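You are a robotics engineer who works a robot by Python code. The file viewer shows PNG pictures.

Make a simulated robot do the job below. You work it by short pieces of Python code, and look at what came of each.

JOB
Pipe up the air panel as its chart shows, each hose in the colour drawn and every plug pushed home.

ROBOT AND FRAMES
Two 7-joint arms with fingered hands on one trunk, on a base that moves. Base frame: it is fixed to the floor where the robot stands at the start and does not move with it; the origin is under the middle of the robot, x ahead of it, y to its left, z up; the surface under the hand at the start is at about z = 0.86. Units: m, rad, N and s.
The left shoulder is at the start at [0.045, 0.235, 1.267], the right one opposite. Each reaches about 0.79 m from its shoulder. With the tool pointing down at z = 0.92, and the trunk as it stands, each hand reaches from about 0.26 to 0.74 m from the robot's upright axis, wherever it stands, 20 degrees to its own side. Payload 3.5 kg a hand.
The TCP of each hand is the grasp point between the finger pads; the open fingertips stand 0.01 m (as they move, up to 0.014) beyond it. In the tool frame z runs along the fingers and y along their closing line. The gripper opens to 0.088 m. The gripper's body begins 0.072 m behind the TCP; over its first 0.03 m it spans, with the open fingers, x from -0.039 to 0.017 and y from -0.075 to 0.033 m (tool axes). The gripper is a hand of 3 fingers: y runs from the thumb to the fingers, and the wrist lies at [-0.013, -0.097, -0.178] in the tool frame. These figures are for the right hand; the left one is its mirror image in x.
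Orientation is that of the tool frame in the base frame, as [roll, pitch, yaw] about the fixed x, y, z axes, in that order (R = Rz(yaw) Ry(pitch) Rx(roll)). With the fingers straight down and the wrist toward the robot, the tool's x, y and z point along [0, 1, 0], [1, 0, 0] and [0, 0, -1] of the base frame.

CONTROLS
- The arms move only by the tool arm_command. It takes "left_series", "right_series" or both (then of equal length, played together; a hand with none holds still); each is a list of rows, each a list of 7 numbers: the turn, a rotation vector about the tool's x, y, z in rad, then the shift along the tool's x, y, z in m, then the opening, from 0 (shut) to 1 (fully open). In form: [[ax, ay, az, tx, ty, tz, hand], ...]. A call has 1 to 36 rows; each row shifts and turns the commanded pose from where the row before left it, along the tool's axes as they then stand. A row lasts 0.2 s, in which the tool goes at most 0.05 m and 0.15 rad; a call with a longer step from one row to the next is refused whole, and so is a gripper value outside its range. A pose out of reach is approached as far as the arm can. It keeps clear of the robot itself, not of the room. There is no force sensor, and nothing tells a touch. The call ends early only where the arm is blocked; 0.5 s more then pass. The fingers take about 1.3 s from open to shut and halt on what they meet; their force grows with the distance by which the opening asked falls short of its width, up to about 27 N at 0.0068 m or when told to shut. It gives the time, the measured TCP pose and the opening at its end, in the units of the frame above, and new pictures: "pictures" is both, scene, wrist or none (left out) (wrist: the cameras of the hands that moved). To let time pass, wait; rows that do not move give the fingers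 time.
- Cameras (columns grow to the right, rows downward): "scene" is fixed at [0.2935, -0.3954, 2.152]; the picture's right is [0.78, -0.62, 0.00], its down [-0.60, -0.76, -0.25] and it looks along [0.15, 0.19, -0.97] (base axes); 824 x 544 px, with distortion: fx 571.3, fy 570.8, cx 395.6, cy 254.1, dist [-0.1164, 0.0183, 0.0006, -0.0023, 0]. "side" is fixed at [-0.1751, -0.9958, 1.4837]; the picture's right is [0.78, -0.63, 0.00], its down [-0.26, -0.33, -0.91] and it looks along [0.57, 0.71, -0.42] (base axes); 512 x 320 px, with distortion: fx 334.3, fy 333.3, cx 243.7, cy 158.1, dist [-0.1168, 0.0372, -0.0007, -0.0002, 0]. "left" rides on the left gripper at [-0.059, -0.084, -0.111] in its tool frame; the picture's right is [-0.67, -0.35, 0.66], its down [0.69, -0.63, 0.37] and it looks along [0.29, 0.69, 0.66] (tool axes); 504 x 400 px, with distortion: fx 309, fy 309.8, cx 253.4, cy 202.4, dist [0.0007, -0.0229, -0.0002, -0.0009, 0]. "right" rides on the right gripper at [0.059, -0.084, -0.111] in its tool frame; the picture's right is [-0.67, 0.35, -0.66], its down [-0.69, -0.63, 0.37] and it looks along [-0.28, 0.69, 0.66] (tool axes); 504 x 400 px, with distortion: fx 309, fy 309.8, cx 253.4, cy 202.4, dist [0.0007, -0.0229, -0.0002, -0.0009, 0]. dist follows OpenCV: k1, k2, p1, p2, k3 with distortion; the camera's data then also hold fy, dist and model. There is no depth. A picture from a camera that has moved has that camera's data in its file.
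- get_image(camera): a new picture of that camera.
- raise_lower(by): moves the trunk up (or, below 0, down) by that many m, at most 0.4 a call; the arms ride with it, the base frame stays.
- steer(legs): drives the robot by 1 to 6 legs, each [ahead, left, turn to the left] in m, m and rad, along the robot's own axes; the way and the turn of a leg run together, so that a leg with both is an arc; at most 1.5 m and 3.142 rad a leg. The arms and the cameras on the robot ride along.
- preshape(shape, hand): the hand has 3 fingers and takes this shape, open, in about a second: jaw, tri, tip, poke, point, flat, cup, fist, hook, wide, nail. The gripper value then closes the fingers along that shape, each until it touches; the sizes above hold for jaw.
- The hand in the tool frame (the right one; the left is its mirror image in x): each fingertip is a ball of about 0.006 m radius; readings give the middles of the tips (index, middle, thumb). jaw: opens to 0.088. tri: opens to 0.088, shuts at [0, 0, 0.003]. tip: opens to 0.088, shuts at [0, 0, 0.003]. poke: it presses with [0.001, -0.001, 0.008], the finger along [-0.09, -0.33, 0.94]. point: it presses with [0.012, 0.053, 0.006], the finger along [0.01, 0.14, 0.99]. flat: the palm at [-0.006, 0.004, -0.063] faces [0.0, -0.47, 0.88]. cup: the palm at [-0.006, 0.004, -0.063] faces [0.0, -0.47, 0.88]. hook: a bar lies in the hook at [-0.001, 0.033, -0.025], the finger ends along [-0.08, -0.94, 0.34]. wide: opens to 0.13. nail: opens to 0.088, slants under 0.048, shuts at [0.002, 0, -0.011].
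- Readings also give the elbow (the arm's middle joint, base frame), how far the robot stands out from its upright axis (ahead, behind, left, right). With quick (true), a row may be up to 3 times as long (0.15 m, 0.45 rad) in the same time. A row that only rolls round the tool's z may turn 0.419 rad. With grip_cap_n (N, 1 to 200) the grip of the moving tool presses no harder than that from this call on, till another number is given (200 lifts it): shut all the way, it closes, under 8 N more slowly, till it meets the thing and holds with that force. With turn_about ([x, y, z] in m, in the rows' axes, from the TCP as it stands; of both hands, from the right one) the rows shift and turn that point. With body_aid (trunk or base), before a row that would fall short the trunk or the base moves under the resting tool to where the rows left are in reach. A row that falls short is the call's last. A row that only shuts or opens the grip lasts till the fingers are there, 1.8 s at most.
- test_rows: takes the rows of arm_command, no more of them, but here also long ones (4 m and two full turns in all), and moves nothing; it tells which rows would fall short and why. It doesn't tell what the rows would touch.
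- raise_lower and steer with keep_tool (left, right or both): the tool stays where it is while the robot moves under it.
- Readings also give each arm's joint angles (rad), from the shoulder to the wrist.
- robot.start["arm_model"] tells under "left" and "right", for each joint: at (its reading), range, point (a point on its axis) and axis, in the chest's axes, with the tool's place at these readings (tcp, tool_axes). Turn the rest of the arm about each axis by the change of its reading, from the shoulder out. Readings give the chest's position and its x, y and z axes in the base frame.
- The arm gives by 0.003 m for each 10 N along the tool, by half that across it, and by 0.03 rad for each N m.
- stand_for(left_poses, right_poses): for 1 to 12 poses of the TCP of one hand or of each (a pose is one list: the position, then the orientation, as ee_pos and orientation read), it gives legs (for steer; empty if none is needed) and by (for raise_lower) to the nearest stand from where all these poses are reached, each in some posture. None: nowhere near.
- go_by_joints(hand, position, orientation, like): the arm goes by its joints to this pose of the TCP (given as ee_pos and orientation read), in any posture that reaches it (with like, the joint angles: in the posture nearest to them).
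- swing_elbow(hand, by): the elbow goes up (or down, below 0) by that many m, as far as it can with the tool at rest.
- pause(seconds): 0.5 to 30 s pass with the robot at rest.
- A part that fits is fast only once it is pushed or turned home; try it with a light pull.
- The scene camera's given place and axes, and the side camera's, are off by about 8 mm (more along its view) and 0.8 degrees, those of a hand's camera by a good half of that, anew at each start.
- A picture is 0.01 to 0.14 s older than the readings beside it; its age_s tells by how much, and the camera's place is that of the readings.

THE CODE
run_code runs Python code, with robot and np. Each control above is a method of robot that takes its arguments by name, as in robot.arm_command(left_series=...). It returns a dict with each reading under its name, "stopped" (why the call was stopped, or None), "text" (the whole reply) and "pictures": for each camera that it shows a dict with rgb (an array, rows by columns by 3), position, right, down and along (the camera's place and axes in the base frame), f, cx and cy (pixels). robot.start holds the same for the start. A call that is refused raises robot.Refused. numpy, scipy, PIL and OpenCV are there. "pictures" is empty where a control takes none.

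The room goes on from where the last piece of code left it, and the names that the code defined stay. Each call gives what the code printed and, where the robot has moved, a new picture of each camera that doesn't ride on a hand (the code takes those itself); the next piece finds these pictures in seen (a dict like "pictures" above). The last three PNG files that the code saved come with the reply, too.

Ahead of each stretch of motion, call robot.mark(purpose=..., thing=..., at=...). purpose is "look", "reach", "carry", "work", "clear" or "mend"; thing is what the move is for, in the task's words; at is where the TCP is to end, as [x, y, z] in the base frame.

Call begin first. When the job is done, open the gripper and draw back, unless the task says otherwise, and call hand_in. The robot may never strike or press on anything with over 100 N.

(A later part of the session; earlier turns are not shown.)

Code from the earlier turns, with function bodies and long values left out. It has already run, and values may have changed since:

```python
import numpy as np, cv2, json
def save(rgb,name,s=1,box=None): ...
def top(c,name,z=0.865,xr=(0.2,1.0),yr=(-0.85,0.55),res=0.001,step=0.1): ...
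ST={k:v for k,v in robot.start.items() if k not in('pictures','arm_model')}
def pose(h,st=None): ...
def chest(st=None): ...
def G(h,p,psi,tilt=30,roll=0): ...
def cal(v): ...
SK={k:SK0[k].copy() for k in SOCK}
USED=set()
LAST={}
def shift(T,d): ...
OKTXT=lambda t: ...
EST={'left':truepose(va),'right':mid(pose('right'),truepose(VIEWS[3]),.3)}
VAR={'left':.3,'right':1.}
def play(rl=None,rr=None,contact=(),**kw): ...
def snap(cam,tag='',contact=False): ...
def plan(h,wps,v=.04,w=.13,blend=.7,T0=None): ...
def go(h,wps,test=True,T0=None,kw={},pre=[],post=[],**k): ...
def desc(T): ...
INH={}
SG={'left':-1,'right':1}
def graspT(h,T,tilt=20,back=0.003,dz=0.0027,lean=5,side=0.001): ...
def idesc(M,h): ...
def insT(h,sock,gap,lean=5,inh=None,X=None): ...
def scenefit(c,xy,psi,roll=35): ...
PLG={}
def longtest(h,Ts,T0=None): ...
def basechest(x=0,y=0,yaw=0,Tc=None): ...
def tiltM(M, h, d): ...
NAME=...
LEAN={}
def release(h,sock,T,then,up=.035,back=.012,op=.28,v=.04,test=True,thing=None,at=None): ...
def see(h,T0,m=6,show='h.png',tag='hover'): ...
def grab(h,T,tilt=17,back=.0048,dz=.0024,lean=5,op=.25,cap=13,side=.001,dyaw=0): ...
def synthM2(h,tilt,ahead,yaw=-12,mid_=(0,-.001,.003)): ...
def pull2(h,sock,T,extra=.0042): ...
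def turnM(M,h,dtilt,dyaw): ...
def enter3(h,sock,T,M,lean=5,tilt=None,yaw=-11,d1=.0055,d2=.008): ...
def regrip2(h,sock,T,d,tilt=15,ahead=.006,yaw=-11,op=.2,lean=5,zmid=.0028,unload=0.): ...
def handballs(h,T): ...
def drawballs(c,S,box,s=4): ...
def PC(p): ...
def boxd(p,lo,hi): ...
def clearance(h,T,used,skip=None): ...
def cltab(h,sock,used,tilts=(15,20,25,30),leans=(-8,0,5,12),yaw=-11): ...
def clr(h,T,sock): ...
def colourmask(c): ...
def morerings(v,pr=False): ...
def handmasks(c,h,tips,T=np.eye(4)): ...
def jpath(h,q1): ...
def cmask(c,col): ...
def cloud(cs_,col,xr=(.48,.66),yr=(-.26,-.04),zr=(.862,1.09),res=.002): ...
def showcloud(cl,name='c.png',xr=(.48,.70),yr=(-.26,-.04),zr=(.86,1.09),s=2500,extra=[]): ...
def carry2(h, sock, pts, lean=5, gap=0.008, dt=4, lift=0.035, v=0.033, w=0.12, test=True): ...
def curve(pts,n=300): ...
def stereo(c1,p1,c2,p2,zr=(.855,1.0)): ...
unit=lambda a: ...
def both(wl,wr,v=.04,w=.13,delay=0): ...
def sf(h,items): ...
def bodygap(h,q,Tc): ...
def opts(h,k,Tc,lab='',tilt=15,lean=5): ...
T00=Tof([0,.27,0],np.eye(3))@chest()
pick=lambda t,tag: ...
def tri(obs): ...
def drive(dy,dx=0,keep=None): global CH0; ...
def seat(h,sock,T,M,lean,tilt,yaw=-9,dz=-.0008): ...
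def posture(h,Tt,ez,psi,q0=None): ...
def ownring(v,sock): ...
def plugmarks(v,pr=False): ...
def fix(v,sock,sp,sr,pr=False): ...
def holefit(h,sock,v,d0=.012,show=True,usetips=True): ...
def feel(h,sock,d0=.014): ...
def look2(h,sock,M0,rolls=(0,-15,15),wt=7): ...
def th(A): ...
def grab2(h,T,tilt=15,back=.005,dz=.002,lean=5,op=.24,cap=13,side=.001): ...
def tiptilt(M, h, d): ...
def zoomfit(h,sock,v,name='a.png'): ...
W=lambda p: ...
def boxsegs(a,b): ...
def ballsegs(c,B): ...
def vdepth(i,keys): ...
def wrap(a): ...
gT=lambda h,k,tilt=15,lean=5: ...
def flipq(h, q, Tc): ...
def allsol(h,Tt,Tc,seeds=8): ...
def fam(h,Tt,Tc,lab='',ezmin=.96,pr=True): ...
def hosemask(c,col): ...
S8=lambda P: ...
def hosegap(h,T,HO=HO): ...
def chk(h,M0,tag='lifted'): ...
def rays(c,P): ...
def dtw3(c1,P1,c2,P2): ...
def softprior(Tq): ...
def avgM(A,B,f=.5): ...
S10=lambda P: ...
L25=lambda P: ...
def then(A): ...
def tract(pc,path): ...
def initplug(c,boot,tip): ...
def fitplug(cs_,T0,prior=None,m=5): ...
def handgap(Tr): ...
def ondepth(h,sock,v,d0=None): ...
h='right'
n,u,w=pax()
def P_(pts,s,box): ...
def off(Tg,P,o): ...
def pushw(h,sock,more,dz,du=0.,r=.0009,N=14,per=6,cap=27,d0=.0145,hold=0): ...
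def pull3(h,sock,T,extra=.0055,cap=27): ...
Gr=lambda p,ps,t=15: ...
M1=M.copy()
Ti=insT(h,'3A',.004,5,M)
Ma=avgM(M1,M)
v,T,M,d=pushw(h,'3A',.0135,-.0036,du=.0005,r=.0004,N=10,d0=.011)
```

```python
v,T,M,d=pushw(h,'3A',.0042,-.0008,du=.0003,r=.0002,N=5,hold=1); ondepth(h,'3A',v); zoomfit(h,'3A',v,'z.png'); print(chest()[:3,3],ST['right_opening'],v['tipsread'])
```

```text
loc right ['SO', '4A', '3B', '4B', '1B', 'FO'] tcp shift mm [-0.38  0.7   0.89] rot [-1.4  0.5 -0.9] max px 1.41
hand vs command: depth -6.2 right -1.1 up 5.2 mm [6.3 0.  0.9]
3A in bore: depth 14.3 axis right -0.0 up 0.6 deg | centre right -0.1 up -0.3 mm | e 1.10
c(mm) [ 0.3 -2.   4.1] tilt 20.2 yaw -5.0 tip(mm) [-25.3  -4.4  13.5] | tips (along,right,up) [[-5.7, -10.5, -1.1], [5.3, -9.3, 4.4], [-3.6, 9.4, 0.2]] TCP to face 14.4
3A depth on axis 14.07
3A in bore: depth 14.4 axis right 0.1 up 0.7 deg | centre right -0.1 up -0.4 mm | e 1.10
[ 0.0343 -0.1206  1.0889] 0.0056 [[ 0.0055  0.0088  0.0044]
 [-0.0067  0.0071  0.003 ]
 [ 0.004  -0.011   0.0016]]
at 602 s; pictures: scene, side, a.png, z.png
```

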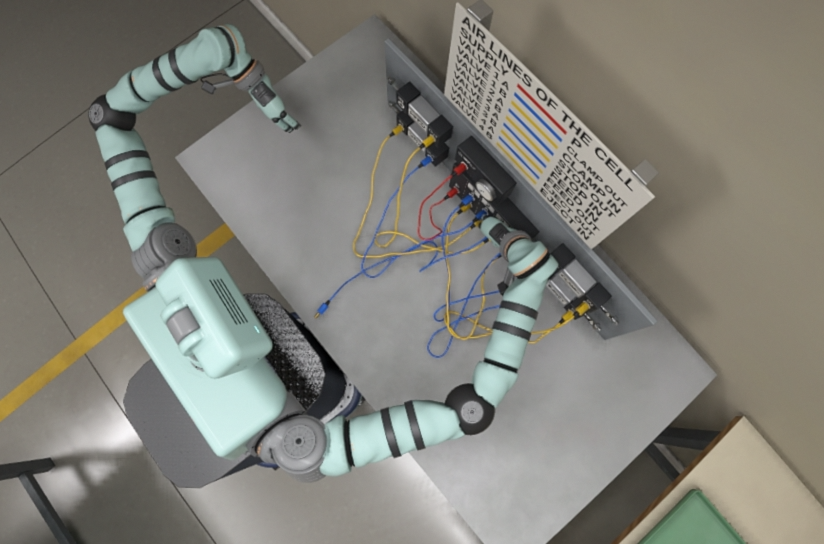

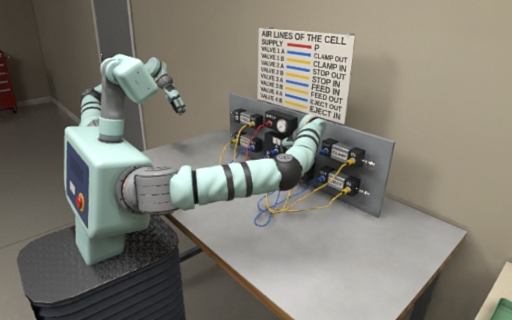

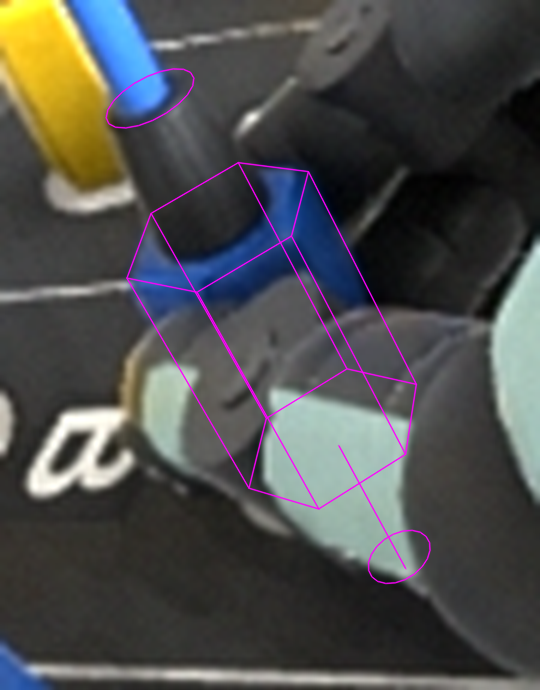

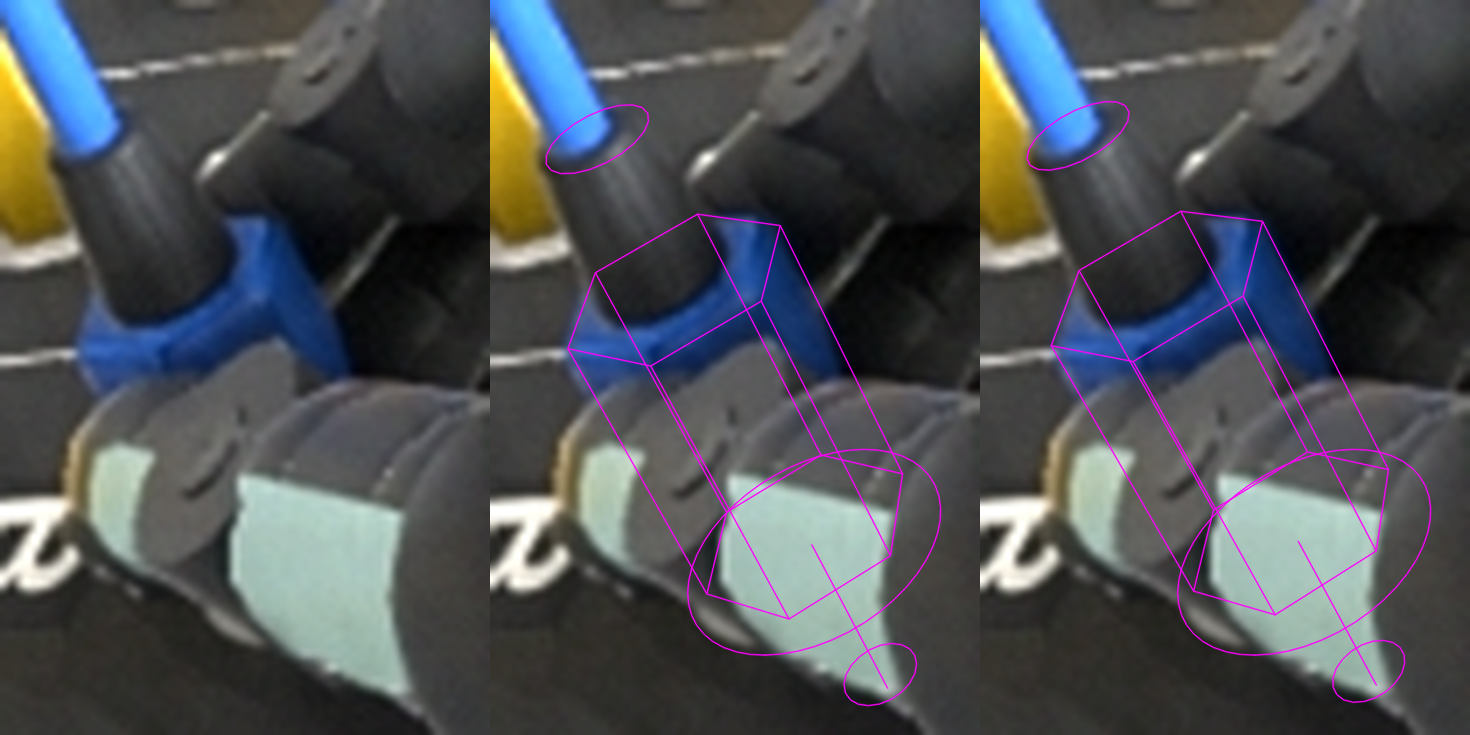

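```python
v,T,M,d=pull3(h,'3A',T,.0075); ondepth(h,'3A',v); zoomfit(h,'3A',v,'z.png'); print(chest()[:3,3],ST['right_opening'],v['tipsread'])
cs=cal(snap('scene')); top(cs,'t.png',z=.868,xr=(.2,.75),yr=(-.35,.2),res=.0005,step=.05)
```

```text
loc right ['SO', '4A', '3B', '4B', 'FO'] tcp shift mm [0.55 1.56 1.29] rot [-1.4 -0.  -1.1] max px 1.43
hand vs command: depth 3.9 right 0.3 up -0.3 mm [ 3.1 -8.2 -3.9]
3A in bore: depth 14.5 axis right -0.4 up -0.9 deg | centre right 0.1 up 0.3 mm | e 0.99
c(mm) [-3.2 -2.3  5.7] tilt 22.2 yaw -4.5 tip(mm) [-28.4  -4.4  16. ] | tips (along,right,up) [[-9.8, -10.2, -1.8], [1.5, -9.2, 4.6], [-4.6, 10.2, 1.1]] TCP to face 18.1
3A depth on axis 14.85
3A in bore: depth 14.4 axis right -0.5 up -1.0 deg | centre right 0.2 up 0.3 mm | e 1.00
[ 0.0409 -0.1213  1.0881] 0.0048 [[ 0.0061  0.0085  0.005 ]
 [-0.0067  0.0071  0.003 ]
 [ 0.0011 -0.0119  0.0018]]
at 603 s; pictures: scene, side, a.png, z.png, t.png
```

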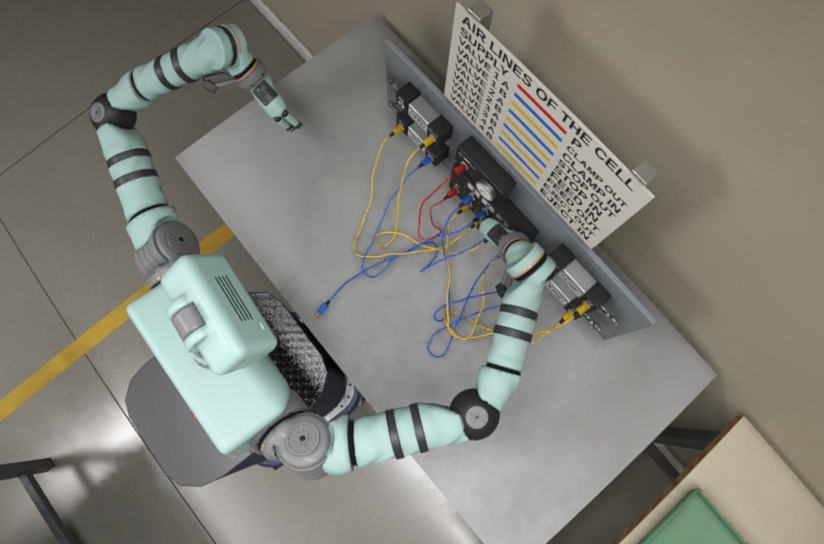

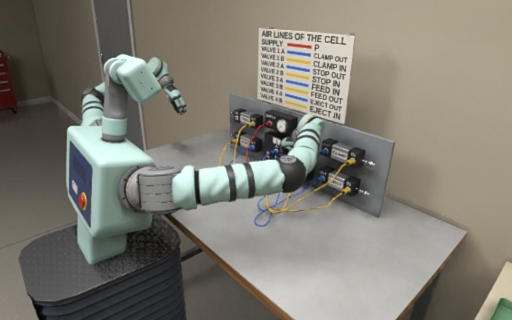

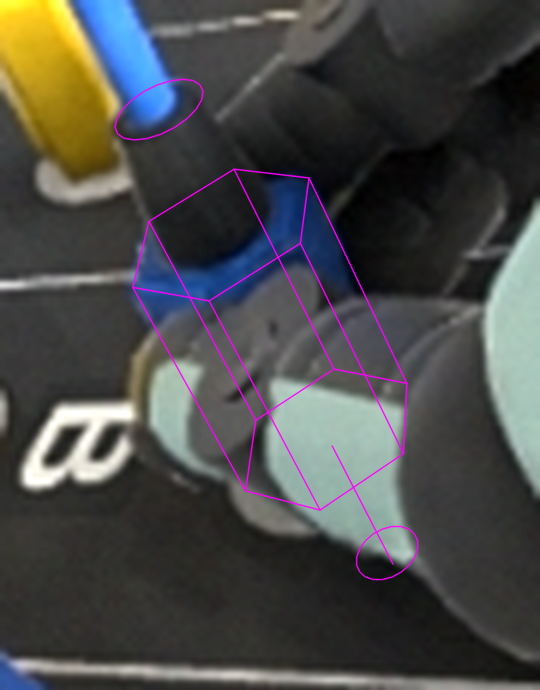

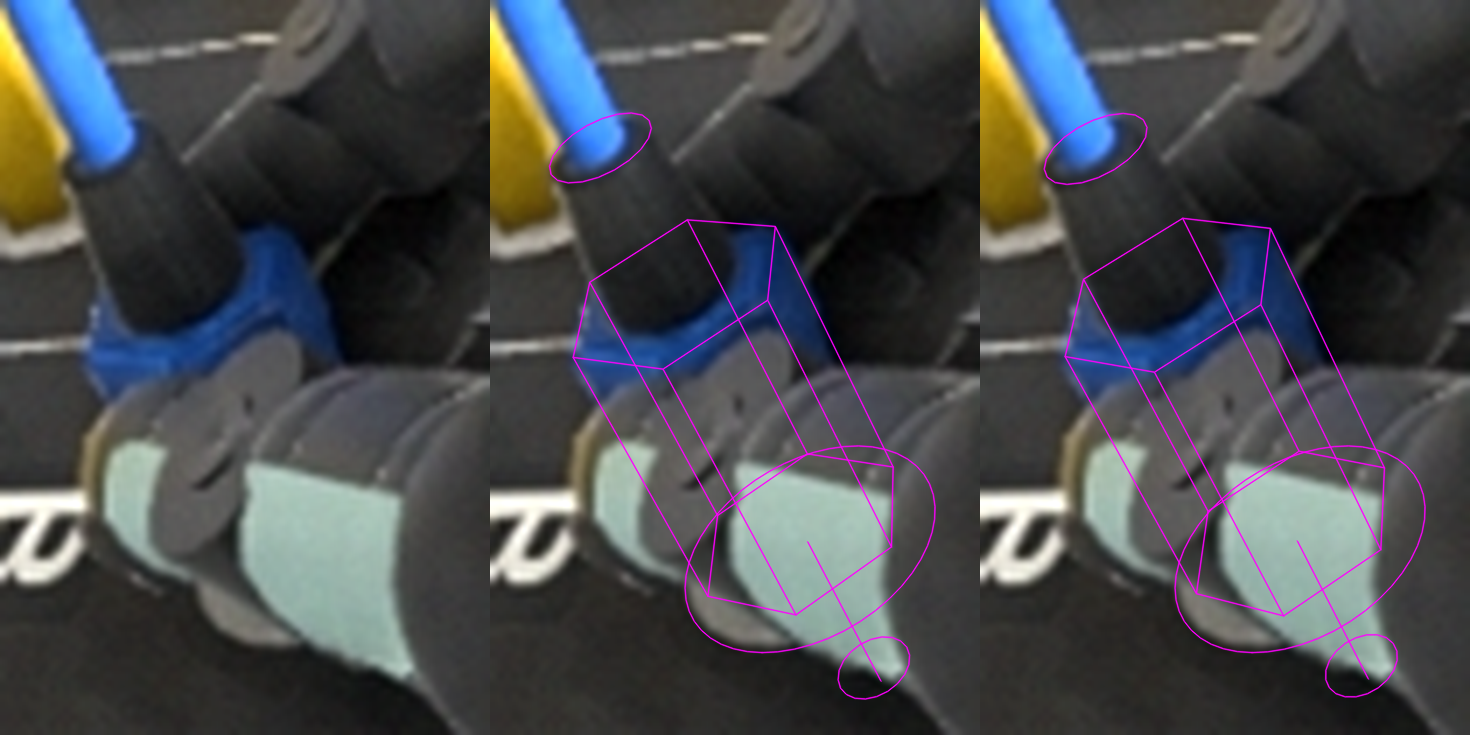

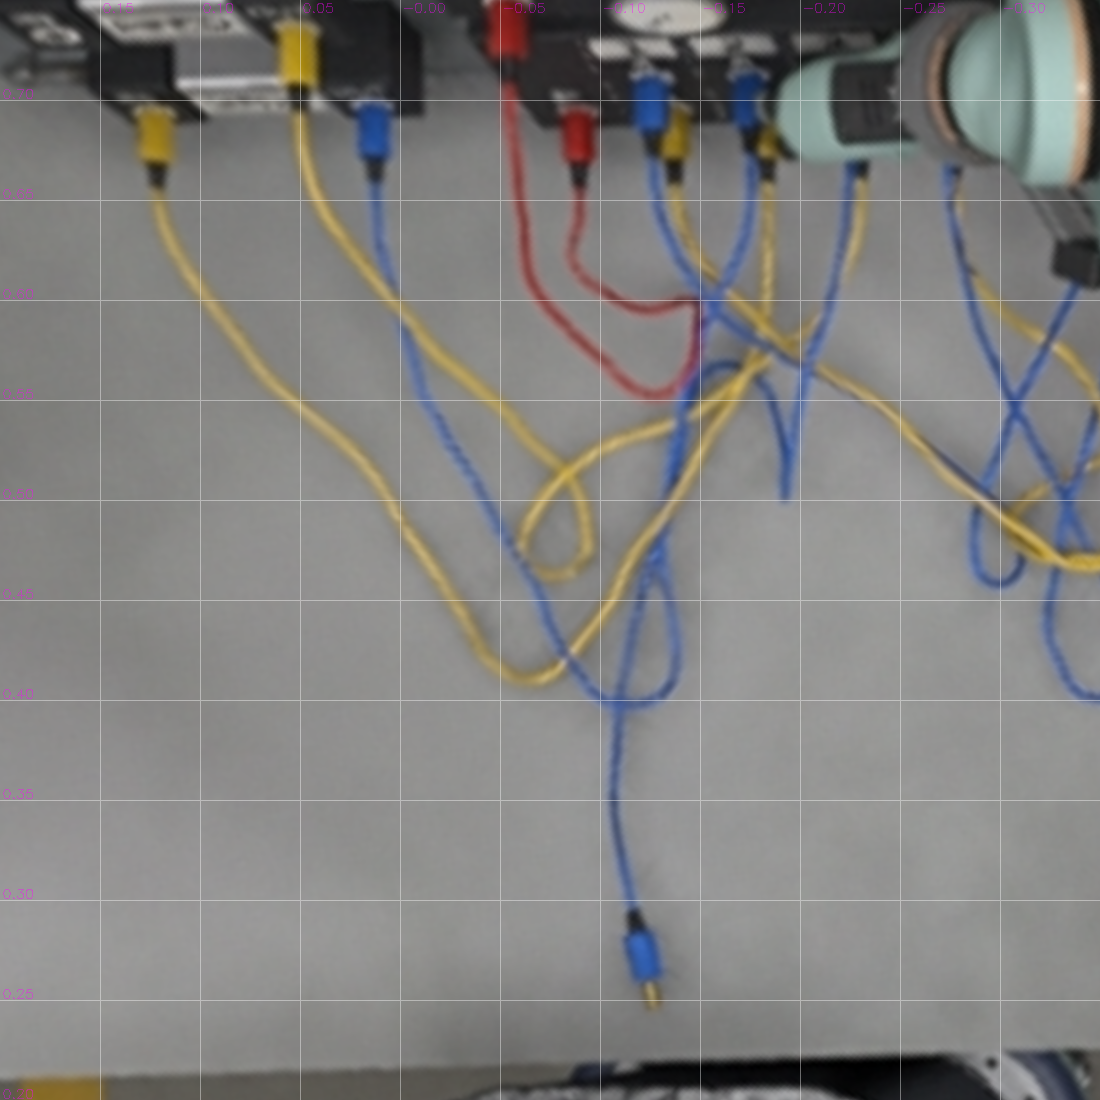

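```python
T_,e=scenefit(cs,(.272,-.122),-167); PLG['bM1']=T_; print(desc(T_),e)
release(h,'3A',T,None,up=.04,back=.035,op=.26,v=.03); USED.add('3A')
v=snap(h,'3A',True); v['tipsread']=v['tips']; T=fix(v,'3A',.0015,.004); EST[h]=T; V3A=v
for s_ in('3A','2A','4A','2B','3B','4B'): ondepth(h,s_,v)
zoomfit(h,'3A',v,'z.png'); save(v['rgb'],'w.png')
Th=shift(graspT(h,PLG['bM1'],14,.0056,.002,5,.0005),[0,0,.04])
W1=G(h,np.array([.55,-.225,1.045]),25,20,SG[h]*5); W2=G(h,np.array([.41,-.18,1.02]),105,15,SG[h]*5); W3=G(h,np.array([.30,-.13,.96]),180,15,SG[h]*5)
wps=[(W1,.26),(W2,.24),(W3,.24),(Th,.24,.6)]
t=longtest(h,[x[0] for x in wps]+[gT(h,'bM1')]); assert OKTXT(t),t
robot.mark(purpose='reach',thing='blue hose plug',at=list(gT(h,'bM1')[:3,3]))
go(h,wps,v=.04,w=.14)
v,Tp,e=see(h,PLG['bM1'])
```

```text
c [ 0.2716 -0.1217  0.8685] yaw -167.2 pitch 0.0 roll 35.0 tip [ 0.245  -0.1278  0.8685] 0.3838598932927319
right at [ 0.6239 -0.2365  1.0139] err mm [-3.02  0.51  0.39] mrad [2.9 6.6 3.3] open 0.0225 
  q [1.653, 1.03, -1.11, 1.382, -1.391, 1.227, 1.641] elbow [0.3501, -0.5196, 1.1296] chest [0.0386, -0.1207, 1.0893]
loc right ['3A', 'SO', '3B'] tcp shift mm [0.4  0.1  0.15] rot [ 0.2 -0.4 -1. ] max px 0.27
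3A depth on axis 14.38
2A depth on axis 14.03
4A depth on axis 13.73
2B depth on axis 14.00
3B depth on axis 14.49
4B depth on axis 14.58
3A in bore: depth 14.4 axis right -0.2 up -0.1 deg | centre right 0.1 up -0.1 mm | e 0.86
right at [ 0.276  -0.1234  0.9096] err mm [-1.18 -2.43 -0.93] mrad [-4.8  5.8  2.2] open 0.0215 
  q [2.161, 0.227, -1.602, 1.89, -1.822, 2.292, -0.714] elbow [0.3678, -0.2557, 1.1933] chest [0.0367, -0.1195, 1.0893]
plug c [ 0.2706 -0.1208  0.8685] yaw -166.4 pitch -0.4 roll 10.6 tip [ 0.244  -0.1272  0.8683] e 0.87 moved 1.4 mm
at 612 s; pictures: scene, side, z.png, w.png, h.png
```

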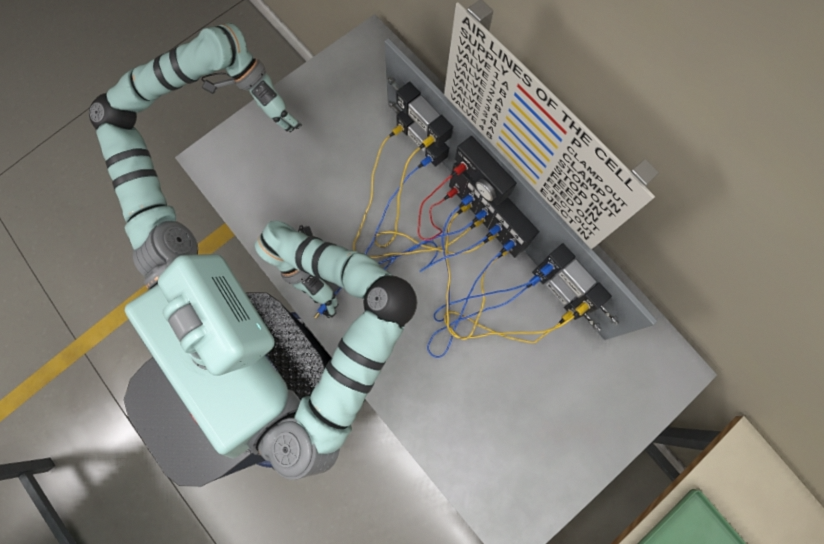

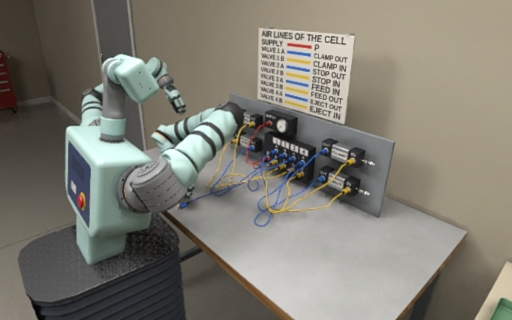

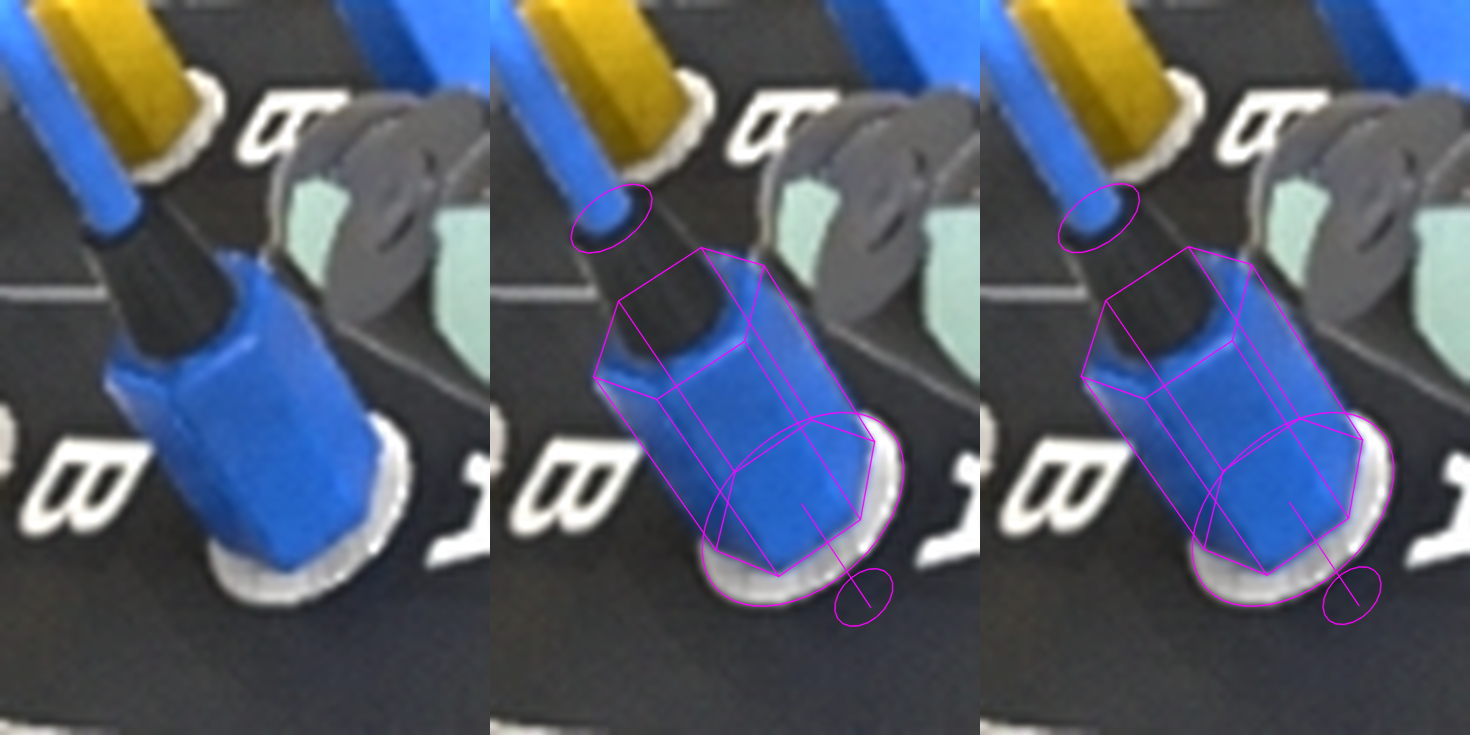

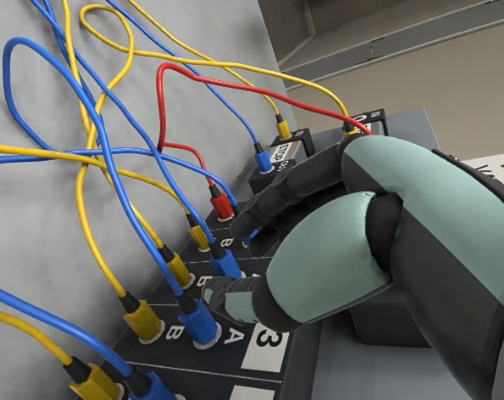

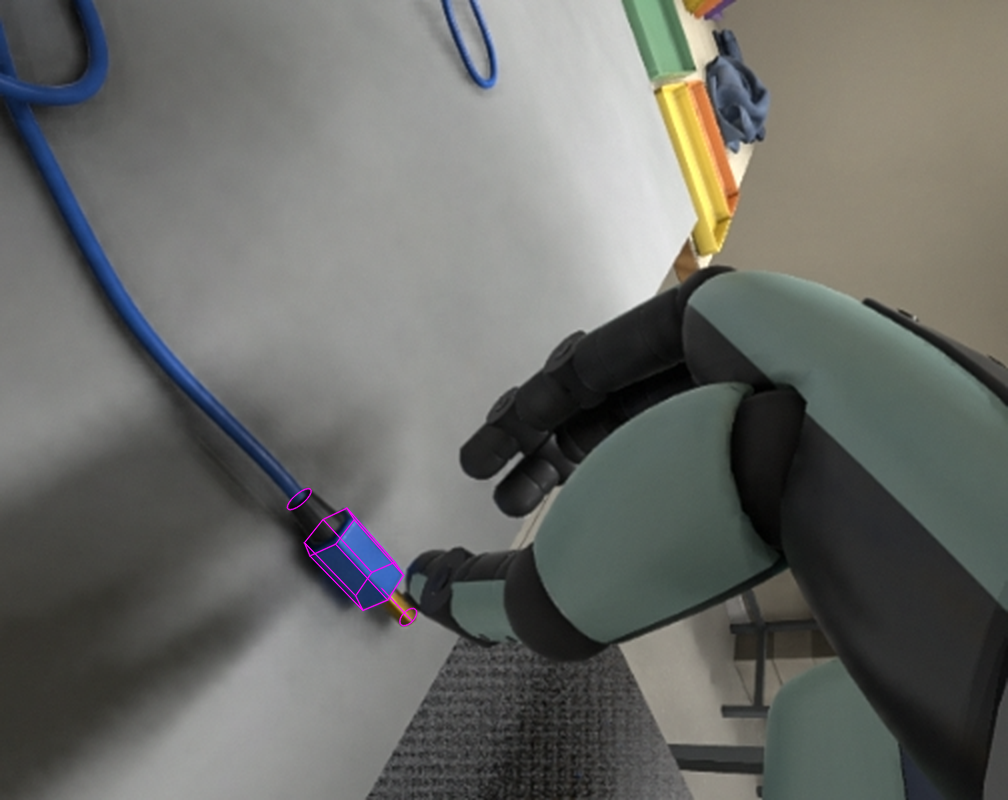

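```python
PLG['bM1']=Tp
v1,M=grab(h,Tp,tilt=14,back=.0058,dz=.002,lean=5,op=.24,cap=13,side=.0005); print(ST['right_opening'],pose(h)[:3,3]-EST[h][:3,3]); save(v1['rgb'],'w.png')
if .005<ST['right_opening']<.0105:
    robot.mark(purpose='carry',thing='blue hose plug to '+NAME['FI'],at=list(SK['FI']-n*.035))
    go(h,[(shift(EST[h],[.002,0,.035]),0)],v=.014); Mh=chk(h,M)
```

```text
right at [ 0.2787 -0.1203  0.8734] err mm [ 2.35 -0.39  2.87] mrad [ 0.7  2.8 -4.7] open 0.0215 
  q [2.093, 0.173, -1.658, 1.861, -1.866, 2.225, -0.668] elbow [0.3718, -0.2493, 1.1667] chest [0.0367, -0.1194, 1.0894]
closed c(mm) [-6.2 -0.7  4.5] tilt 13.6 yaw -3.4 tip(mm) [-32.7  -2.3  10.9] e 0.74 tips [[-11.7, 9.9, -1.9], [1.8, 10.0, 2.7], [-4.9, -11.2, -0.9]] c [ 0.2704 -0.1215  0.8685] yaw -169.9 pitch 0.2 roll 5.6 
[[0.0045, 0.0099, 0.0034], [-0.0099, 0.0088, 0.0036], [0.0003, -0.0123, 0.0014]]
0.0095 [ 0.0007 -0.0015 -0.0002]
right at [ 0.279  -0.12    0.9073] err mm [-0.44  0.26  0.87] mrad [ 0.9 -0.5 -3. ] open 0.0093 
  q [2.147, 0.216, -1.609, 1.871, -1.85, 2.293, -0.73] elbow [0.3673, -0.2534, 1.1918] chest [0.0379, -0.1194, 1.0916]
in hand c(mm) [-5.9 -2.3  2.8] tilt 11.7 yaw -6.1 tip(mm) [-32.5  -5.3   8.3] e 0.81 tips [[-12.4, 11.1, -2.2], [2.4, 11.7, 1.2], [-4.6, -10.1, -1.5]] c [ 0.2727 -0.1194  0.905 ] yaw -172.9 pitch 1.8 roll 3.6 
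opening 0.0093
at 616 s; pictures: scene, side, a.png, w.png
```

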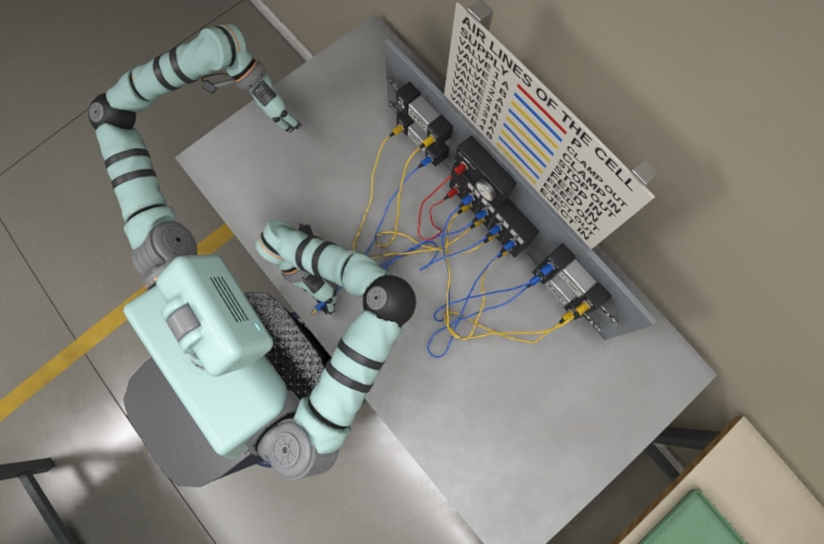

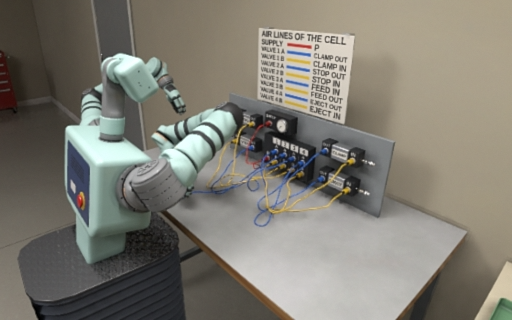

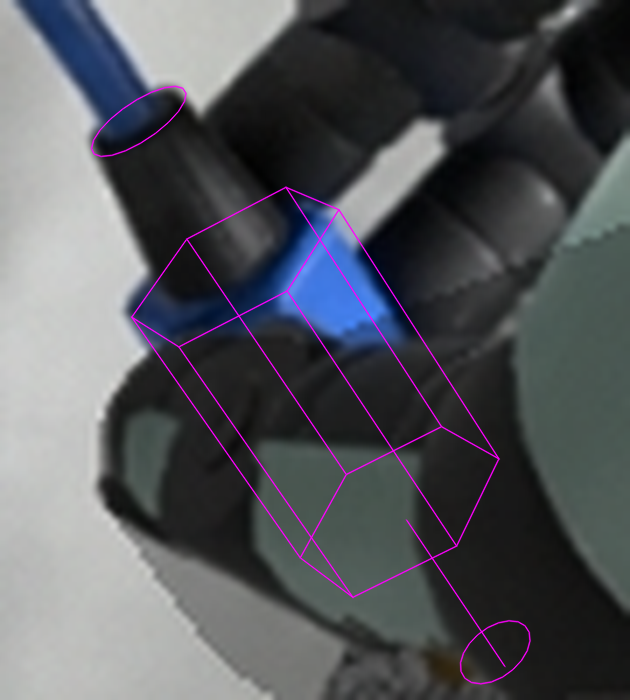

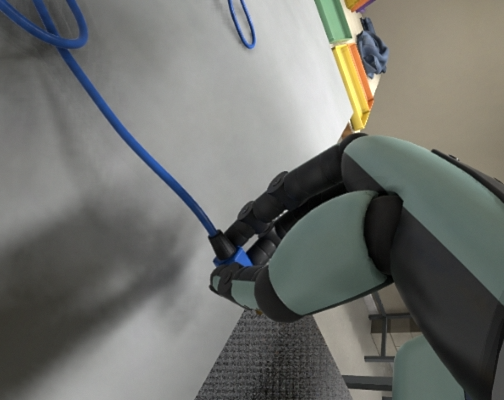

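```python
INH[h]=Mh; Mx=tiltM(Mh,h,4); Ti=insT(h,'FI',.009,5,Mx)
print(clr(h,Ti,'FI'),'|',clr(h,insT(h,'FI',-.0145,5,Mx),'FI'),'|',clr(h,insT(h,'FI',-.0145,5,turnM(Mx,h,5,-2)),'FI'))
for by in(.03,.06,.1): fam(h,insT(h,'FI',-.025,5,turnM(Mx,h,5,0)),basechest(0,by,0,T00),'FI %.2f'%by)
wps=[(Gr([.29,-.115,.97],178),0,.8),(Gr([.33,-.10,1.035],130),0),(Gr([.385,-.09,1.06],80),0,.7)]
t=longtest(h,[x[0] for x in wps]); assert OKTXT(t),t
robot.mark(purpose='carry',thing='blue hose plug to '+NAME['FI'],at=list(Ti[:3,3]))
go(h,wps,v=.033,w=.13); Mh2=chk(h,Mh)
```

```text
cyl 32 back 59 plugs 66 | cyl 8 back 36 plugs 65 | cyl 11 back 47 plugs 64
FI 0.03 right   [-1] 0.72 [1.81, 0.38, -0.84, 0.76, 2.12, -1.44, -0.71] elb [0.4, -0.18, 1.13]  [+1] 0.73 [2.05, 0.48, -1.58, 0.76, -0.96, 1.13, 1.55] elb [0.39, -0.18, 1.19]
FI 0.06 right   [-1] 0.80 [1.71, 0.4, -0.63, 0.85, 2.0, -1.57, -0.64] elb [0.4, -0.17, 1.1]  [+1] 0.83 [2.03, 0.58, -1.57, 0.86, -0.98, 1.12, 1.55] elb [0.39, -0.18, 1.19]
FI 0.10 right   [-1] 0.86 [1.63, 0.46, -0.52, 0.94, 1.98, -1.68, -0.61] elb [0.4, -0.15, 1.09]  [+1] 0.92 [2.0, 0.69, -1.55, 0.95, -0.99, 1.14, 1.52] elb [0.38, -0.18, 1.19]
right at [ 0.3839 -0.0893  1.0599] err mm [-1.1  0.7 -0.1] mrad [-5.  -0.7  4.2] open 0.0093 
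  q [1.85, 0.649, -1.056, 1.552, -1.316, 1.951, 0.901] elbow [0.3899, -0.4036, 1.1541] chest [0.0383, -0.12, 1.0891]
in hand c(mm) [-6.  -2.1  4.2] tilt 14.8 yaw -6.3 tip(mm) [-32.3  -5.1  11.1] e 0.75 tips [[-12.8, 10.7, -1.6], [1.5, 11.3, 2.6], [-4.7, -9.9, -0.5]] c [ 0.3873 -0.0826  1.0573] yaw 73.9 pitch -0.5 roll 2.9 
opening 0.0093
at 621 s; pictures: scene, side, a.png, w.png
```

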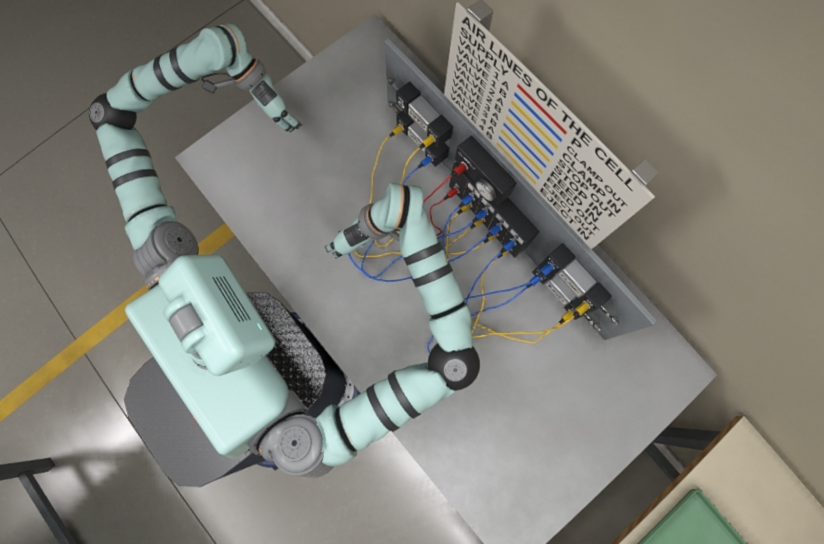

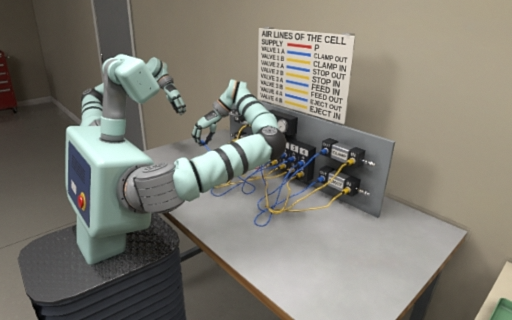

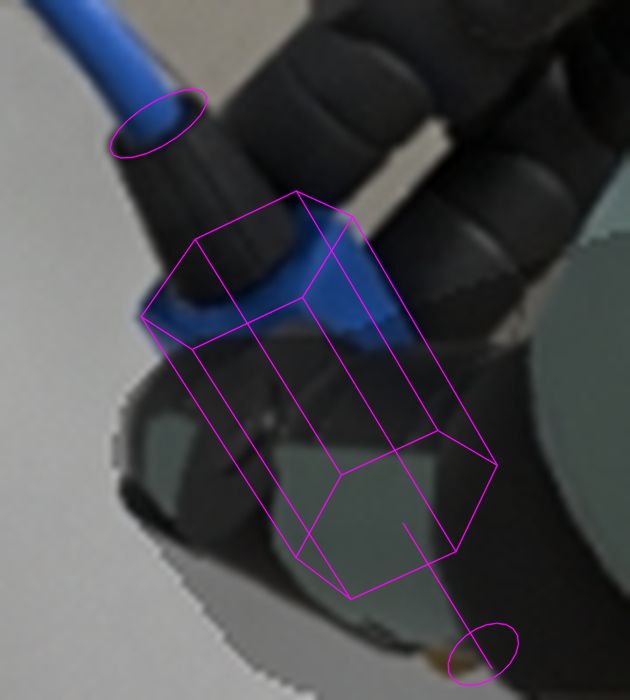

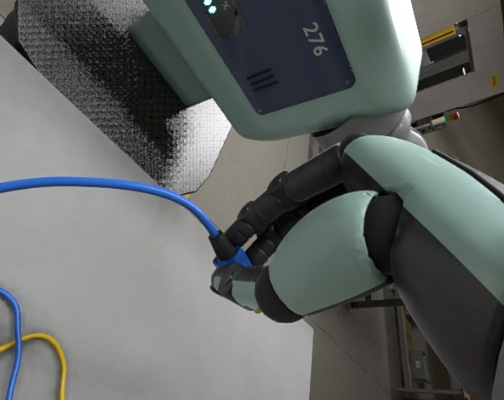

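```python
INH[h]=Mh2; drive(.17)
Mx=tiltM(Mh2,h,3); Ti=insT(h,'FI',.008,5,Mx)
wps=[(Gr([.47,.09,1.065],40,16),0),(Gr([.56,.092,1.062],14,17),0),(shift(Ti,[-.025,0,.005]),0,.8),(Ti,0,.4)]
t=longtest(h,[x[0] for x in wps]+[insT(h,'FI',-.032,5,turnM(Mx,h,4,0))]); assert OKTXT(t),t
go(h,wps,v=.033,w=.13)
v,T,M=look2(h,'FI',INH[h]); print(ST['right_opening'])
```

```text
None [0.0005, 0.0508, 0.0]
right at [0.6281 0.0939 1.0477] err mm [-0.75 -0.55 -0.62] mrad [ 2.2 -0.4  2.9] open 0.0067 
  q [1.836, 0.593, -1.082, 1.065, -1.562, 1.312, 1.794] elbow [0.3937, -0.2161, 1.1443] chest [0.038, 0.0512, 1.0888]
loc right ['FI', 'SI'] tcp shift mm [-0.35  0.77 -0.1 ] rot [1.2 0.6 0.6] max px 0.75
in hand c(mm) [-7.1 -3.1  6.8] tilt 18.6 yaw -12.8 tip(mm) [-32.3  -9.1  15.3] e 0.89 tips [[-14.6, 9.7, 0.1], [-1.8, 11.2, 5.2], [-5.7, -9.3, 1.1]] c [0.6373 0.0928 1.0433] yaw -4.7 pitch -1.4 roll 47.0 
FI: tip depth -7.3 right 2.9 up -3.2 mm | axis right 6.3 up -1.4 deg
0.0067
at 626 s; pictures: scene, side, a.png, w.png
```

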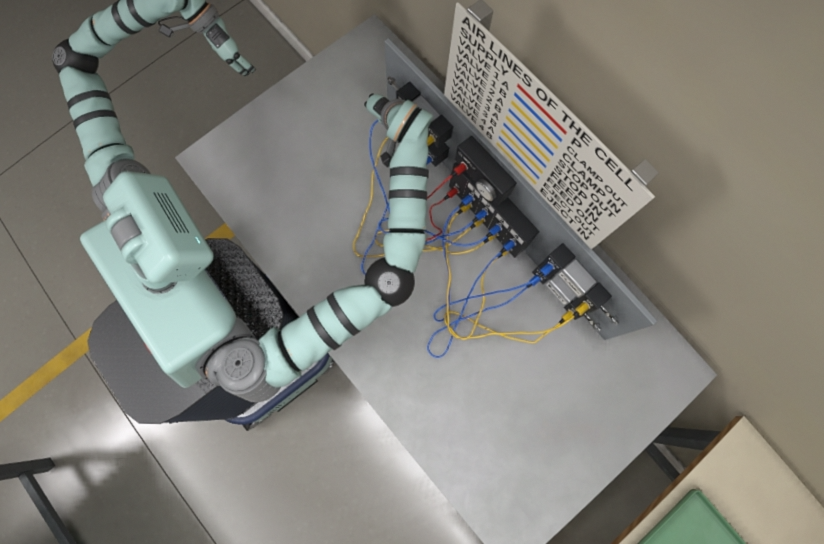

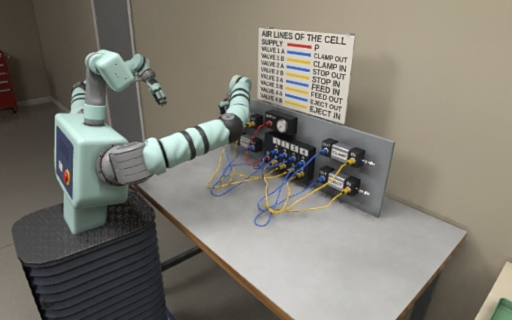

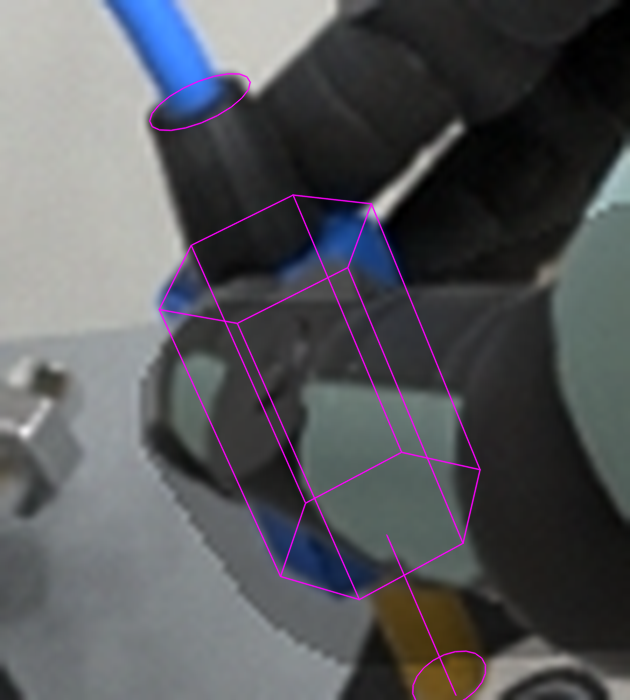

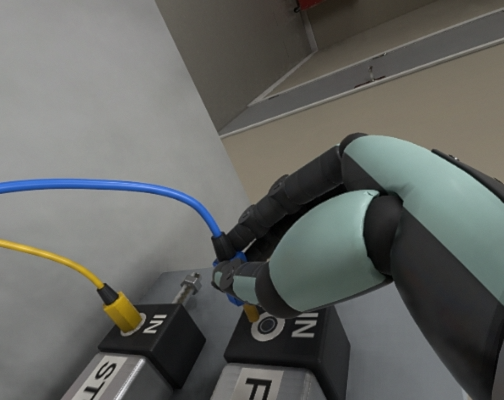

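```python
INH[h]=M; EST[h]=T; VAR[h]=.1; M1=M.copy()
Ti=insT(h,'FI',.003,5,M); print(clr(h,insT(h,'FI',-.0145,5,M),'FI'))
t=longtest(h,[Ti,insT(h,'FI',-.03,5,M)]); assert OKTXT(t),t
robot.mark(purpose='work',thing='blue hose plug into '+NAME['FI'],at=list(insT(h,'FI',-.0145,5,M)[:3,3]))
go(h,[(Ti,0)],v=.005,w=.055)
v,T,M=look2(h,'FI',INH[h]); print(ST['right_opening'])
```

```text
cyl 13 back 36 plugs 64
right at [0.6324 0.0939 1.0509] err mm [ 0.59 -0.15  0.85] mrad [-2.3  2.6  0.2] open 0.0055 
  q [1.852, 0.559, -1.077, 0.958, -1.515, 1.396, 1.583] elbow [0.3953, -0.2042, 1.1451] chest [0.038, 0.0513, 1.0888]
loc right ['FI', 'SI'] tcp shift mm [0.36 0.36 0.51] rot [ 1.2  0.1 -0.1] max px 0.72
in hand c(mm) [-7.3 -2.8  7.3] tilt 17.8 yaw -12.2 tip(mm) [-32.7  -8.6  15.5] e 0.90 tips [[-15.4, 9.2, 0.3], [-1.9, 10.8, 5.5], [-6.2, -8.9, 1.2]] c [0.6416 0.094  1.0455] yaw 2.2 pitch 0.8 roll 43.7 
FI: tip depth -2.2 right -1.0 up 0.7 mm | axis right -0.6 up 0.8 deg
0.0055
at 627 s; pictures: scene, side, a.png, w.png
```

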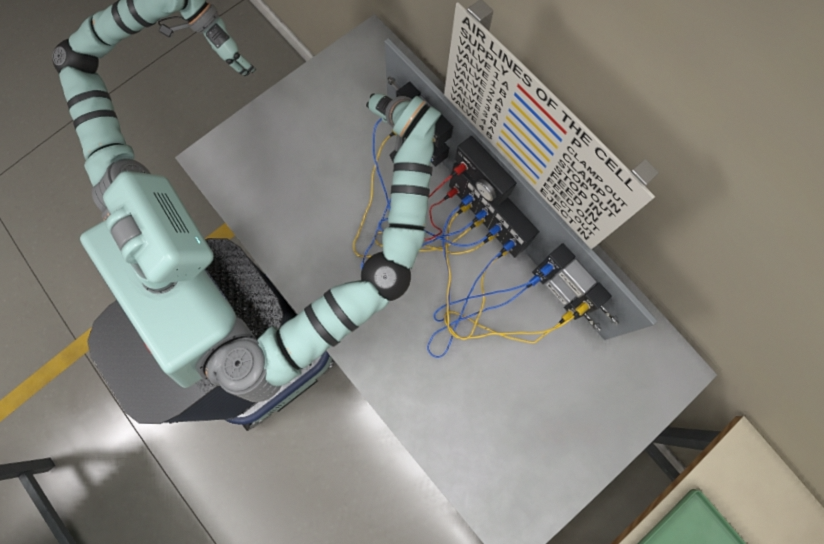

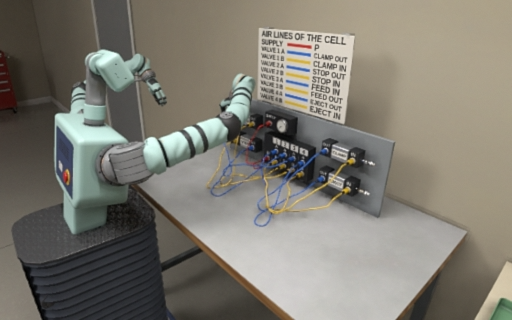

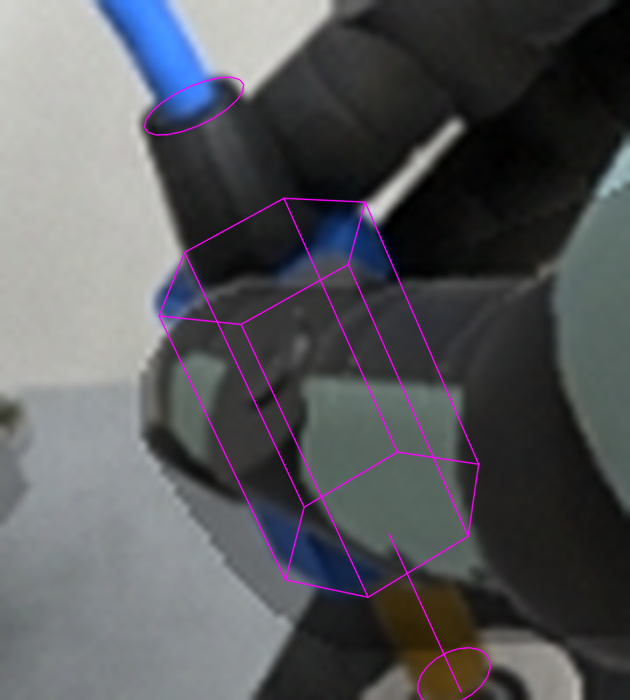

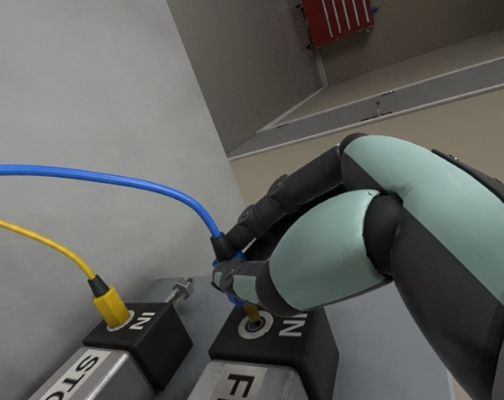

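```python
INH[h]=M; EST[h]=T; VAR[h]=.1; LEAN[h]=5
wps=[(insT(h,'FI',.0008,5),0,1.),(insT(h,'FI',-.005,5),0),(shift(insT(h,'FI',-.0108,5),-w*.0012),0,1.3)]
rows,_=plan(h,wps,v=.003,w=.04,blend=.3); print(len(rows)); LAST['comp']=-w*.0012
play(rr=rows,contact=(h,))
v,T,M,d=feel(h,'FI',.008); ondepth(h,'FI',v,.008); zoomfit(h,'FI',v,'z.png'); save(v['rgb'],'w.png'); print(chest()[:3,3],ST['right_opening'],v['tipsread'])
```

```text
5
loc right ['FI', 'SI'] tcp shift mm [-0.77  1.18 -0.25] rot [2.3 1.8 1. ] max px 0.68
hand vs command: depth -1.4 right -0.1 up 0.8 mm [1.8 3.3 4. ]
FI in bore: depth 8.1 axis right -0.6 up -0.2 deg | centre right 0.0 up 0.0 mm | e 0.88
c(mm) [-6.2 -2.7  6.4] tilt 17.8 yaw -11.8 tip(mm) [-31.7  -8.3  14.6] | tips (along,right,up) [[-14.4, -9.0, 0.7], [-0.4, -10.3, 5.3], [-6.4, 8.4, 1.7]] TCP to face 27.5
FI depth on axis 8.16
FI in bore: depth 8.1 axis right -0.7 up -0.2 deg | centre right 0.0 up 0.0 mm | e 0.88
[0.0364 0.0501 1.0893] 0.006 [[ 0.0054  0.0092  0.0029]
 [-0.0093  0.0079  0.0029]
 [ 0.0007 -0.0094  0.0017]]
at 628 s; pictures: scene, side, a.png, z.png, w.png
```

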